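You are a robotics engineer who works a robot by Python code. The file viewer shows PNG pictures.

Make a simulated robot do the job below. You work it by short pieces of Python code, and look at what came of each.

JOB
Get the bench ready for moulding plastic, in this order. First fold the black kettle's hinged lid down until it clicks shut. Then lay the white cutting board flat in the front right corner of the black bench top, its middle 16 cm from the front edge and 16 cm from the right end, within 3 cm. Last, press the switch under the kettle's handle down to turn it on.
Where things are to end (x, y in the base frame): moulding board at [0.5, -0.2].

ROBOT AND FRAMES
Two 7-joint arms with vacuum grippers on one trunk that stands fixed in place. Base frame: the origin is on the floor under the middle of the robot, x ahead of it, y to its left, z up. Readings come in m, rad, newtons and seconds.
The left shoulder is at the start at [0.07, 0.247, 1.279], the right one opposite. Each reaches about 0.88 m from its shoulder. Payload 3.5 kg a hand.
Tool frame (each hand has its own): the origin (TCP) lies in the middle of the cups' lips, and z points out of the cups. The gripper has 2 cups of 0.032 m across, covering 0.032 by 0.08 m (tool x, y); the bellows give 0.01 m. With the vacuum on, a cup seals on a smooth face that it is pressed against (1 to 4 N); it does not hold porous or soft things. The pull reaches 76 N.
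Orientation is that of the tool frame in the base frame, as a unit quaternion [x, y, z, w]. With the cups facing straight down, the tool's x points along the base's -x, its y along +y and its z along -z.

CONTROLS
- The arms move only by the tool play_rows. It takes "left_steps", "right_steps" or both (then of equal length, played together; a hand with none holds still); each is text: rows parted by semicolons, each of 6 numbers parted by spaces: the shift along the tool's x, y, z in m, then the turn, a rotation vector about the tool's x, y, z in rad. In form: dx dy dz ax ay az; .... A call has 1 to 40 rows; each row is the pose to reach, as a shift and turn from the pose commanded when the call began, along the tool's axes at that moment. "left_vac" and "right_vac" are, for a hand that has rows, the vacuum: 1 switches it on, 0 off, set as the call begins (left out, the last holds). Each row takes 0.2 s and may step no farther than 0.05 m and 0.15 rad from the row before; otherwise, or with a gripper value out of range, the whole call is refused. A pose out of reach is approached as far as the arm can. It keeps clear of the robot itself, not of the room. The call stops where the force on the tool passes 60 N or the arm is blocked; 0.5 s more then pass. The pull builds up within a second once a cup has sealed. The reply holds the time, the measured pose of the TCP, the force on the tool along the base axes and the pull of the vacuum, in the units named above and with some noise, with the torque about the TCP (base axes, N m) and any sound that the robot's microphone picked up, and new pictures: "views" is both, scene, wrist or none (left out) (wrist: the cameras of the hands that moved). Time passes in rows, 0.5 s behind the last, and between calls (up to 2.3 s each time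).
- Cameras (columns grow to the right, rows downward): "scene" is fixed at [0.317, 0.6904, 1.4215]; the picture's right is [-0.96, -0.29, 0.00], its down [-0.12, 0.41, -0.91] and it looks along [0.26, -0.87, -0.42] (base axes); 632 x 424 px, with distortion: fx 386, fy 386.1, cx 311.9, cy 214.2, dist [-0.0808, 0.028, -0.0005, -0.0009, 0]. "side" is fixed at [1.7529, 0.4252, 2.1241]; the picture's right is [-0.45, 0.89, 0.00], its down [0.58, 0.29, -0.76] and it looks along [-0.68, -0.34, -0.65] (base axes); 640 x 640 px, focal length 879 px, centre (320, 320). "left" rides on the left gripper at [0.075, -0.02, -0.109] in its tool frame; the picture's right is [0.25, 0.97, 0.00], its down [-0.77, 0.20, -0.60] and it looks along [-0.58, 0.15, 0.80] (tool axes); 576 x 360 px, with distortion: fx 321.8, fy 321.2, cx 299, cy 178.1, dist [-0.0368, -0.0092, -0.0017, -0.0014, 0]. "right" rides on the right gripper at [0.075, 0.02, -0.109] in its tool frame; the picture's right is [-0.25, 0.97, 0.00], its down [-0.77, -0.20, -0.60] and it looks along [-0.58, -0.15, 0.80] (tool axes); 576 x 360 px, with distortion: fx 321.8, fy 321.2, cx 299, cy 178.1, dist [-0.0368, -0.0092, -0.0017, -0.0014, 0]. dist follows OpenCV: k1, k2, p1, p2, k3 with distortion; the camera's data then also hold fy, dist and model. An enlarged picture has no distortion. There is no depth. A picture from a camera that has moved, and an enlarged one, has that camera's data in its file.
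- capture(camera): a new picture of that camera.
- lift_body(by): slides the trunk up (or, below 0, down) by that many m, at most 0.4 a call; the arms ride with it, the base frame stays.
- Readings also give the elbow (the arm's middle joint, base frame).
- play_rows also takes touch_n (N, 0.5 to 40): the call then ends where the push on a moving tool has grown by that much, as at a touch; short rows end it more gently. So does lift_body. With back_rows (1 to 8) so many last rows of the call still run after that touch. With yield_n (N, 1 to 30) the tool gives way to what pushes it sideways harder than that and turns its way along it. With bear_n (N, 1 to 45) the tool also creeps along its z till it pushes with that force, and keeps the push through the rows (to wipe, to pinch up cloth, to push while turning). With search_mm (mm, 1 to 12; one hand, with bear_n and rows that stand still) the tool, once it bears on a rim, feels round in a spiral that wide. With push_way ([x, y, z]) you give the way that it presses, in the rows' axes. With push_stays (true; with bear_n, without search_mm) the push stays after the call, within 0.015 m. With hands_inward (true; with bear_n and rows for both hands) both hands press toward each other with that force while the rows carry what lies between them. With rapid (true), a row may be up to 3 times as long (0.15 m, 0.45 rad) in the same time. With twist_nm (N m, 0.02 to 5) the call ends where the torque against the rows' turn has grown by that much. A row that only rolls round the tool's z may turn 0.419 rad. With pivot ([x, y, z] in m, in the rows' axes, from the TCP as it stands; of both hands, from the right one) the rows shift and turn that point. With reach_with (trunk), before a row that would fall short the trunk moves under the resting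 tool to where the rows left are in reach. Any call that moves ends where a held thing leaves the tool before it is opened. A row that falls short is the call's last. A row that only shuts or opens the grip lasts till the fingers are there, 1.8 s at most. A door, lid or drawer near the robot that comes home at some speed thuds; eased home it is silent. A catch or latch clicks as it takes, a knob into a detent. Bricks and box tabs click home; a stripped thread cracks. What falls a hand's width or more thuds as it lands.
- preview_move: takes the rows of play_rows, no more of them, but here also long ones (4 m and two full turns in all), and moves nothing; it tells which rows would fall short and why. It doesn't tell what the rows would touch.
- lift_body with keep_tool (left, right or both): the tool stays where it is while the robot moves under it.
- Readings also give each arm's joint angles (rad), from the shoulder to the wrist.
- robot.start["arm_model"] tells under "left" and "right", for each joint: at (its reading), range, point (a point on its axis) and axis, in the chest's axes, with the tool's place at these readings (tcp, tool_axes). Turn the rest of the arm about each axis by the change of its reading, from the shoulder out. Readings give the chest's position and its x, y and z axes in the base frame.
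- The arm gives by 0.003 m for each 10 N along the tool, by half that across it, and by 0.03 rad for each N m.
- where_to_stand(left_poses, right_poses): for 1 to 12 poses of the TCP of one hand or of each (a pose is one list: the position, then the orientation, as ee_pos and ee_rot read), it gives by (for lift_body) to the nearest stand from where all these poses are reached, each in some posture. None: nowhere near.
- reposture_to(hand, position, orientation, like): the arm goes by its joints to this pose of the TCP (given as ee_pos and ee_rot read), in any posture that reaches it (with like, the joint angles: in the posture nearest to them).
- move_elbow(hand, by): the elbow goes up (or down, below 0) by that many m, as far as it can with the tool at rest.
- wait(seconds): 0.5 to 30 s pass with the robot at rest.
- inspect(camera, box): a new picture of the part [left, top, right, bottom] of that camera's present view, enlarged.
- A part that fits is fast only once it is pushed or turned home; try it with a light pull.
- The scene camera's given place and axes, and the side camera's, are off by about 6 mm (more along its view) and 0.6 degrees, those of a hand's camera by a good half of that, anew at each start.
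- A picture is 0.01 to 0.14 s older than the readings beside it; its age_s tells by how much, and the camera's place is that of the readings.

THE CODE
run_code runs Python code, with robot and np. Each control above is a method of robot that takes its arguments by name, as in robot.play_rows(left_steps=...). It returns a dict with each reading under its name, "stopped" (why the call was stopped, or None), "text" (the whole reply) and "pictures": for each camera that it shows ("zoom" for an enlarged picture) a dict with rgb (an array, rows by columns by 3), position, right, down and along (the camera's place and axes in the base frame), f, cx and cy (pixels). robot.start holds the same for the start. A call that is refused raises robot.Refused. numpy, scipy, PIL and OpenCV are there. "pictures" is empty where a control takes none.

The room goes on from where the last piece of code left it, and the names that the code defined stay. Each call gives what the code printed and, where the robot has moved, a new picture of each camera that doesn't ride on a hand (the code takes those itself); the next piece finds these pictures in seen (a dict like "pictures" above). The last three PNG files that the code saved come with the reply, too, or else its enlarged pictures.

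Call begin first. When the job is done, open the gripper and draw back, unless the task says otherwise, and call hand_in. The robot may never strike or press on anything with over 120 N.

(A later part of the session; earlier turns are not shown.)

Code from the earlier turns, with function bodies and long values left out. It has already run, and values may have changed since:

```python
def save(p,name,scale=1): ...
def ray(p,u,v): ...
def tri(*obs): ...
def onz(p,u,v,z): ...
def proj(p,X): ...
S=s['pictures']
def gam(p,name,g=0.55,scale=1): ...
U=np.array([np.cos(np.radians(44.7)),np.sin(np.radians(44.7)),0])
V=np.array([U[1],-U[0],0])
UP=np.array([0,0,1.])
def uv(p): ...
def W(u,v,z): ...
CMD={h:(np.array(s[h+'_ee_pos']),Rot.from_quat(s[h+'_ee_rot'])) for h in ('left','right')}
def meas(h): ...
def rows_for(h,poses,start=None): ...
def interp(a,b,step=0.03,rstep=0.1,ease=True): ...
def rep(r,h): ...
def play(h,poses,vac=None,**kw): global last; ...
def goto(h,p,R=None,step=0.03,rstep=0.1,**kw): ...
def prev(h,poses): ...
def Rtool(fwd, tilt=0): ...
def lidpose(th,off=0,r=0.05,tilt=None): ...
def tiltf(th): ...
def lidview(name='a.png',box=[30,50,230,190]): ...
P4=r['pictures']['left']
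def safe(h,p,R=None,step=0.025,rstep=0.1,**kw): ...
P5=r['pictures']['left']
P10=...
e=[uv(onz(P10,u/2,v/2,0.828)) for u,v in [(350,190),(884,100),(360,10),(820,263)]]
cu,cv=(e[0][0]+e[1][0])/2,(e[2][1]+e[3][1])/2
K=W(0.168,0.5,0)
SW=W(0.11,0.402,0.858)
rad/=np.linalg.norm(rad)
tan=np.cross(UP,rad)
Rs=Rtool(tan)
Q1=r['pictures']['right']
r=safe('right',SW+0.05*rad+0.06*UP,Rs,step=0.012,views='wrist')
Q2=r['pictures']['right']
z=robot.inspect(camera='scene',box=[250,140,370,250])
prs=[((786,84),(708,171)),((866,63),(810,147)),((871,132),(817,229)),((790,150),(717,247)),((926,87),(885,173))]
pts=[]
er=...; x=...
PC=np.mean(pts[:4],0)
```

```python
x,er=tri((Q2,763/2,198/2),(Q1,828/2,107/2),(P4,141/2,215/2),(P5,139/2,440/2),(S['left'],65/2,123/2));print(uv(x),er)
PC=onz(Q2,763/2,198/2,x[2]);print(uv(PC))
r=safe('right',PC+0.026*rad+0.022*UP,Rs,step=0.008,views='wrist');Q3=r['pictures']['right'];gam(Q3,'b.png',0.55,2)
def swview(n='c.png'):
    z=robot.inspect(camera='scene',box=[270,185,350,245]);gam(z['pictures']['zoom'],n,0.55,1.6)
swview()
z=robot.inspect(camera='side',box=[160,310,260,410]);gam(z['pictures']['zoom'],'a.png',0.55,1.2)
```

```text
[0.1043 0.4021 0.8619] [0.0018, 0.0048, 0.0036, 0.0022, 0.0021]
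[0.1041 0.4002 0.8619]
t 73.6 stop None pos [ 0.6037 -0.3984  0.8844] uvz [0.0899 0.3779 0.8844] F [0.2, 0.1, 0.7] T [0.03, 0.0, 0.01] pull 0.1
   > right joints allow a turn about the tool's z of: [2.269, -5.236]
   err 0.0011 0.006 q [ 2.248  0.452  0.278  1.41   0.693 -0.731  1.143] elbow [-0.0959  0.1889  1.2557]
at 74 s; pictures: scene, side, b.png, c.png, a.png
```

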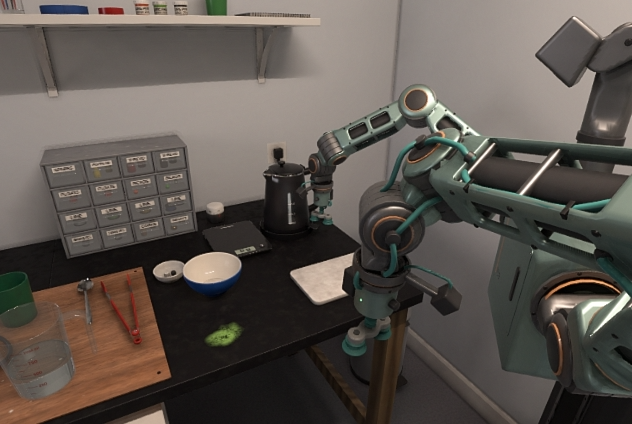

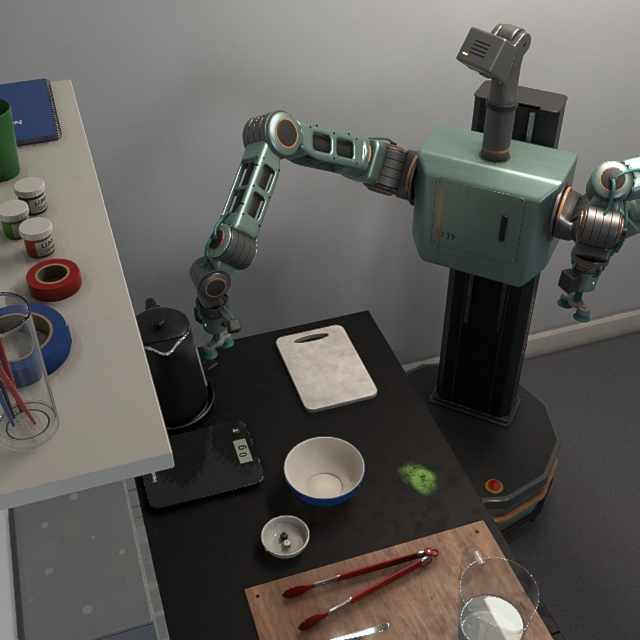

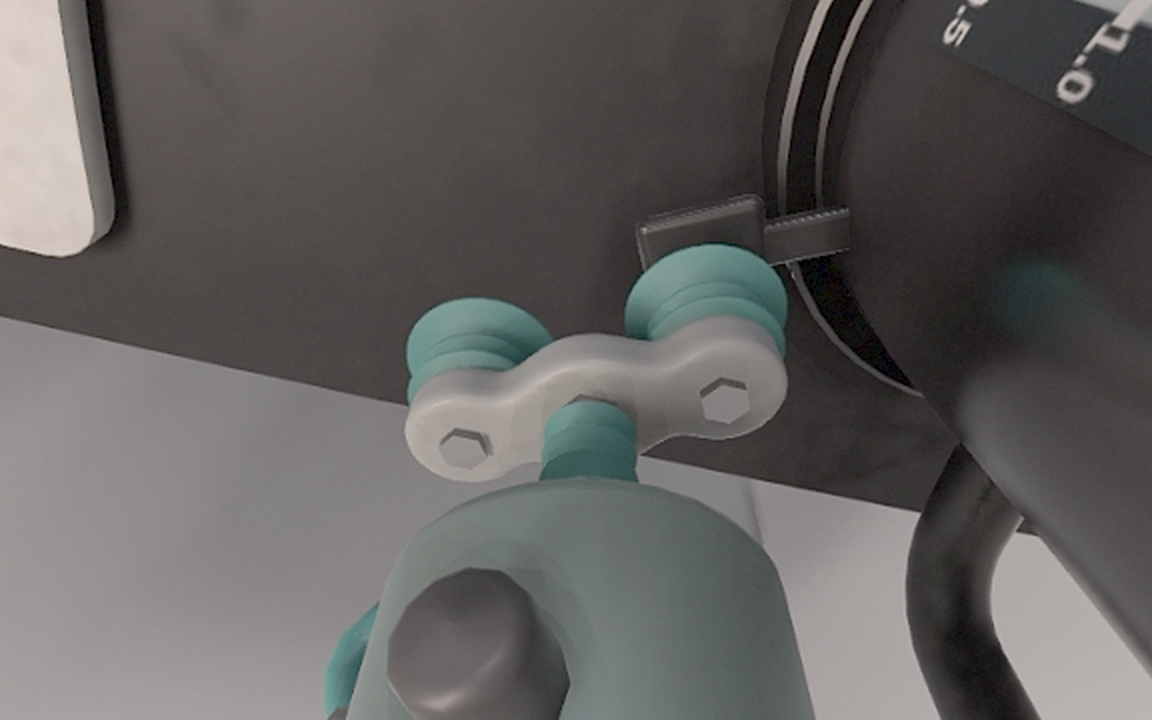

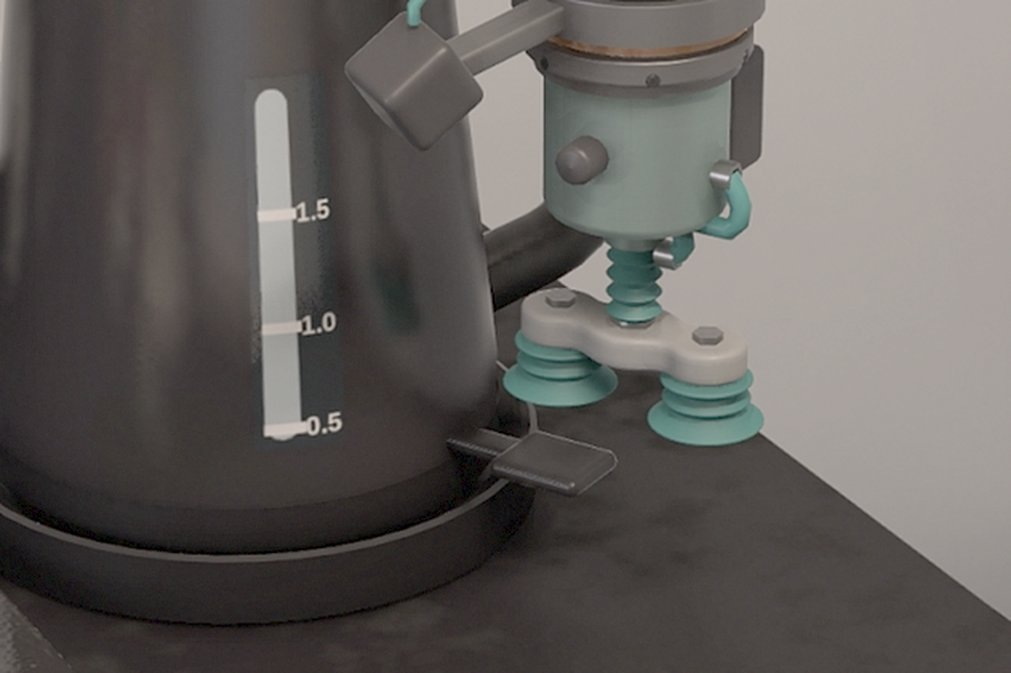

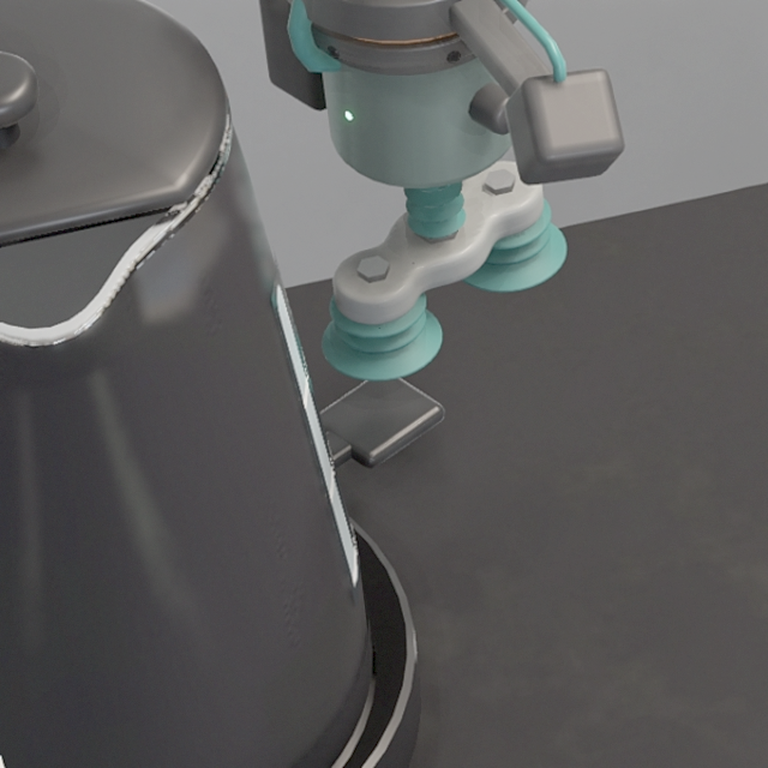

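```python
tp=PC+0.025*rad; tp[2]=0.832
r=goto('right',tp,Rs,step=0.002,touch_n=7,views='wrist');gam(r['pictures']['right'],'b.png',0.55,2)
swview()
```

```text
t 79.3 stop None pos [ 0.6035 -0.399   0.8343] uvz [0.0893 0.3782 0.8343] F [0.6, -0.5, 4.8] T [-0.02, -0.17, -0.01] pull 0.1
   > right joints allow a turn about the tool's z of: [2.269, -5.411]
   > heard: click
   err 0.0031 0.004 q [ 2.152  0.473  0.297  1.407  0.646 -0.641  1.168] elbow [-0.0895  0.2057  1.2304]
at 79 s; pictures: scene, side, b.png, c.png
```

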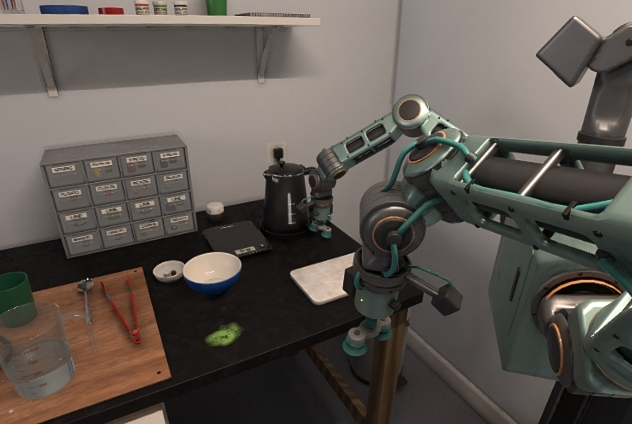

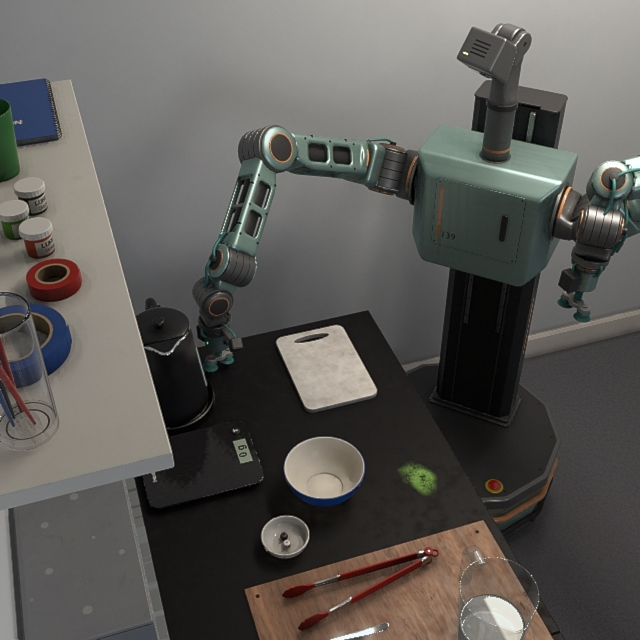

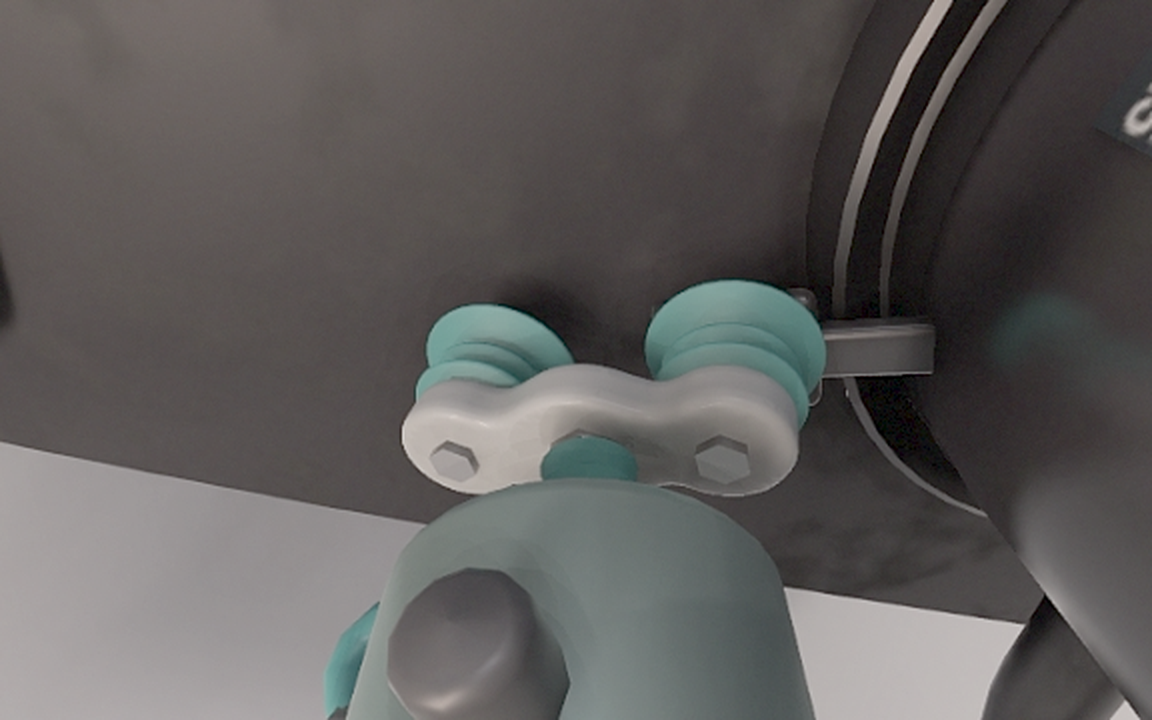

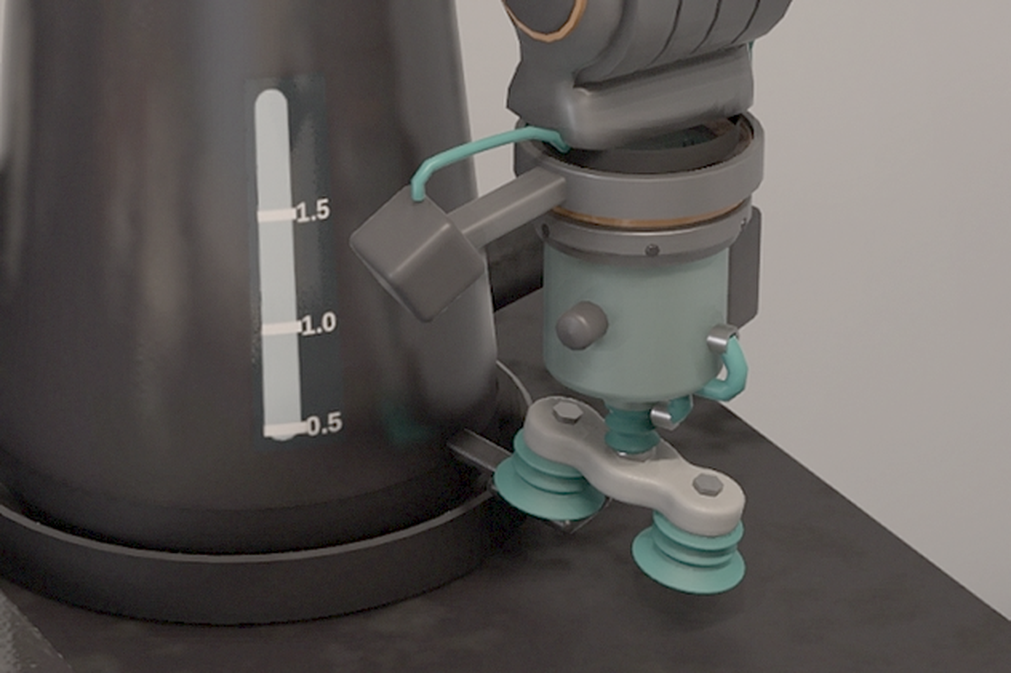

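```python
r=goto('right',PC+0.026*rad+0.022*UP,Rs,step=0.006)
r=safe('right',SW+0.05*rad+0.06*UP,Rs,step=0.012,views='wrist');gam(r['pictures']['right'],'b.png',0.55,2)
swview()
```

```text
t 81.5 stop None pos [ 0.6046 -0.3972  0.8852] uvz [0.0914 0.3777 0.8852] F [0.1, -0.1, 0.4] T [0.04, -0.03, 0.01] pull 0.1
   > right joints allow a turn about the tool's z of: [2.269, -5.236]
   err 0.0014 0.003 q [ 2.248  0.454  0.278  1.41   0.693 -0.73   1.145] elbow [-0.0955  0.1915  1.2587]
t 82.7 stop None pos [ 0.5871 -0.3897  0.918 ] uvz [0.0842 0.36   0.918 ] F [0.2, -0.6, -0.2] T [-0.03, 0.0, 0.0] pull 0.1
   > right joints allow a turn about the tool's z of: [2.094, -5.236]
   err 0.0011 0.002 q [ 2.354  0.461  0.278  1.501  0.735 -0.74   1.155] elbow [-0.1105  0.1812  1.284 ]
at 83 s; pictures: scene, side, b.png, c.png
```

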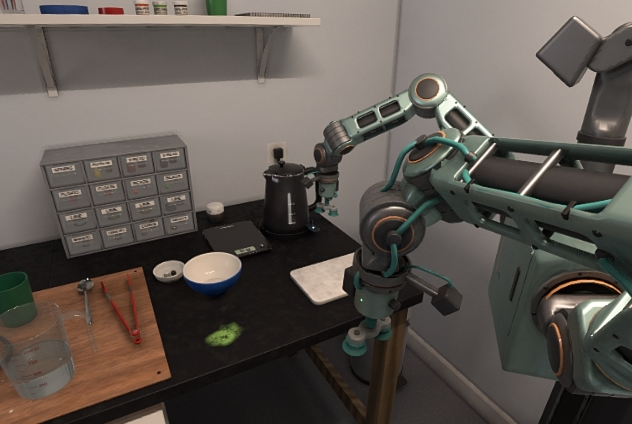

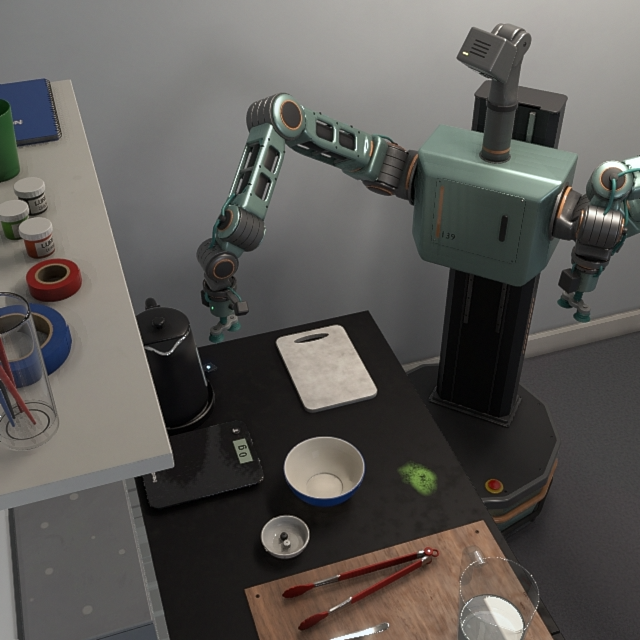

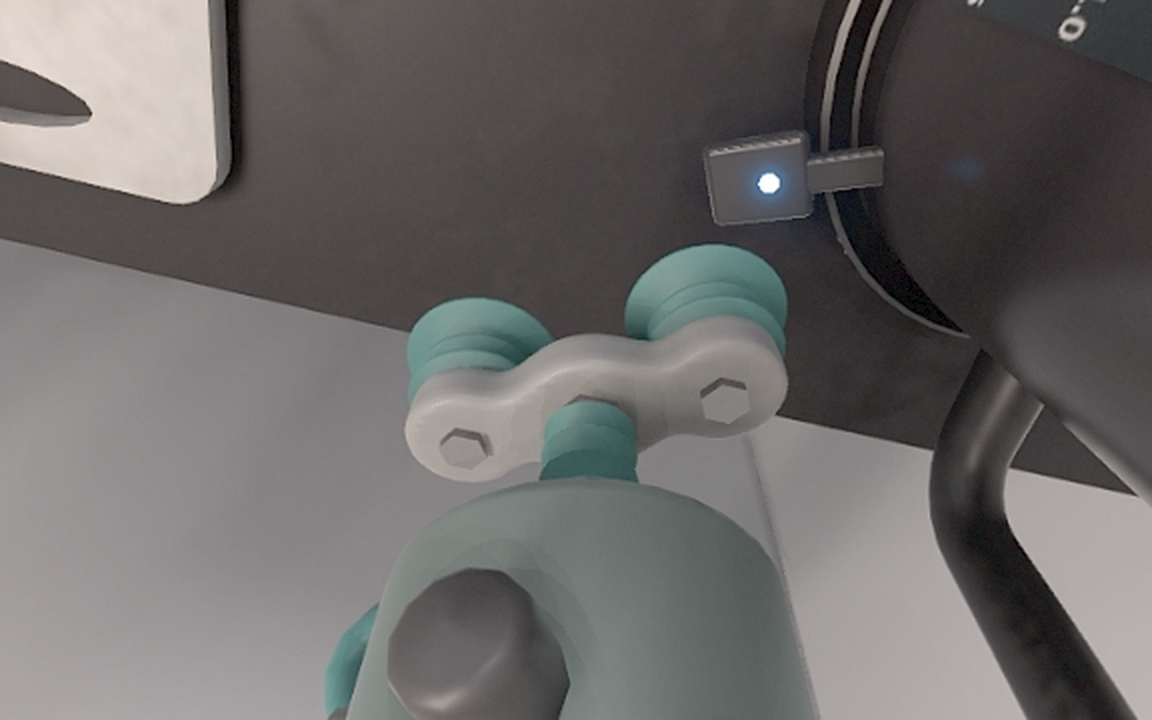

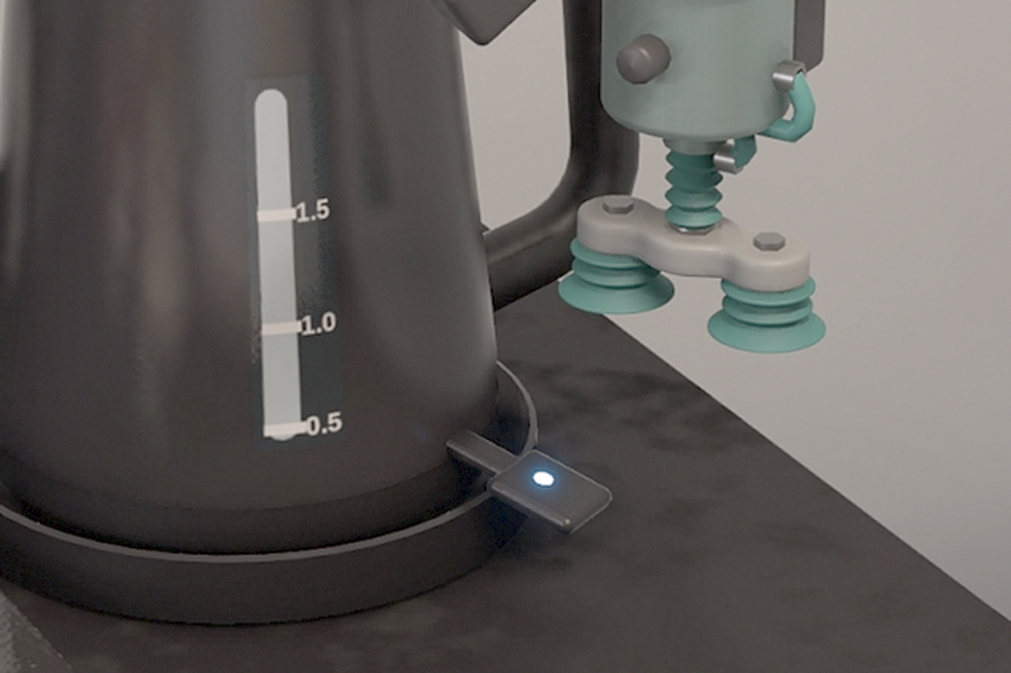

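```python
r=safe('right',W(0.02,0.22,1.02),Rtool(V,0),step=0.02)
r=robot.lift_body(by=0.2);last=r
for h in CMD: CMD[h]=meas(h); rep(r,h)
z=robot.inspect(camera='scene',box=[190,135,440,320]);gam(z['pictures']['zoom'],'a.png',0.7,1.7)
z=robot.inspect(camera='side',box=[120,250,420,550]);gam(z['pictures']['zoom'],'b.png',0.7,1.3)
```

```text
t 85.3 stop None pos [ 0.4418 -0.336   1.0212] uvz [0.0187 0.2197 1.0212] F [-0.2, 0.0, -0.4] T [-0.01, -0.01, -0.03] pull 0.0
   > right joints allow a turn about the tool's z of: [2.793, -3.491]
   err 0.0018 0.006 q [ 2.894  0.438  0.187  2.056  0.682 -0.778  0.358] elbow [-0.2071  0.0765  1.3883]
t 88.3 stop None pos [0.3605 0.2726 1.2494] uvz [ 0.389  -0.2701  1.2494] F [0.2, 0.1, -0.7] T [-0.02, -0.02, 0.02] pull 0.1
t 88.3 stop None pos [ 0.4417 -0.3364  1.2193] uvz [0.0183 0.2199 1.2193] F [0.1, -0.5, 0.1] T [0.03, -0.04, 0.01] pull 0.0
at 88 s; pictures: scene, side, a.png, b.png
```

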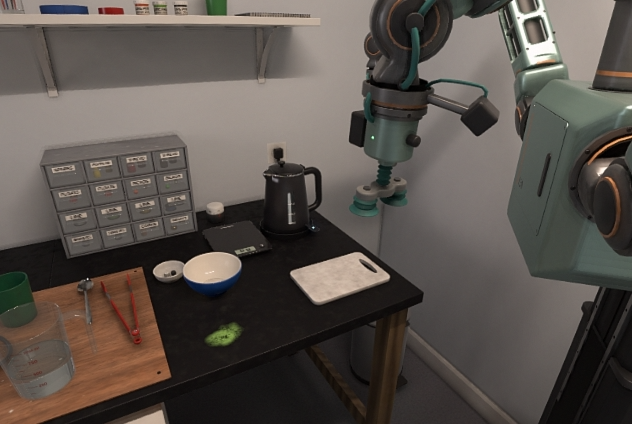

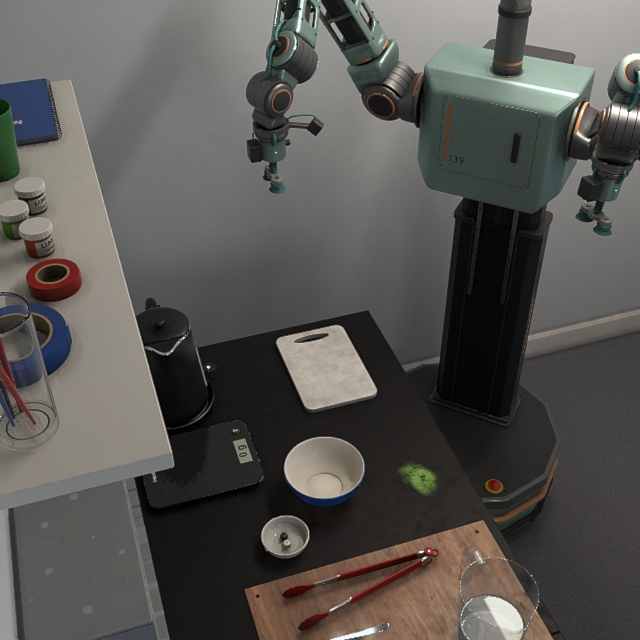

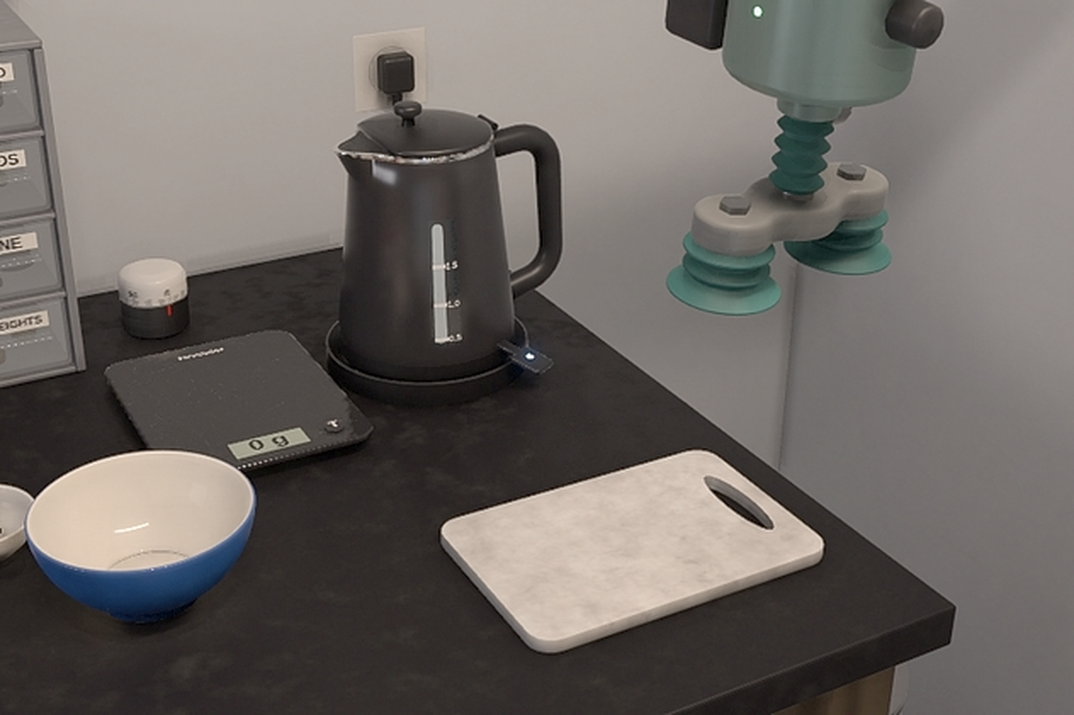

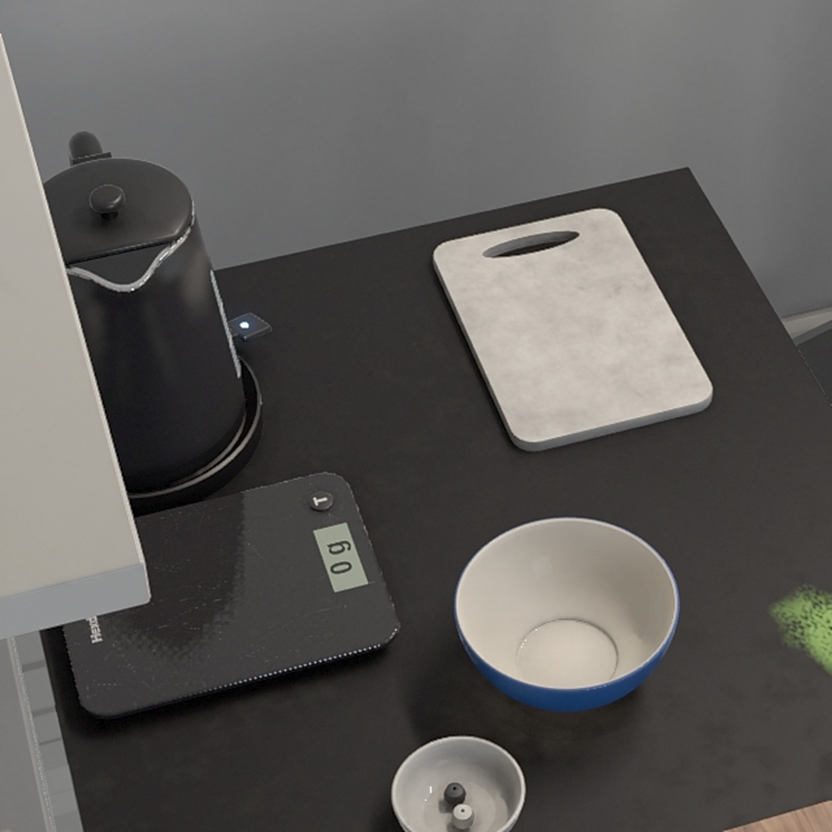

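Request:
hand_in()

```text
Handed in.
```

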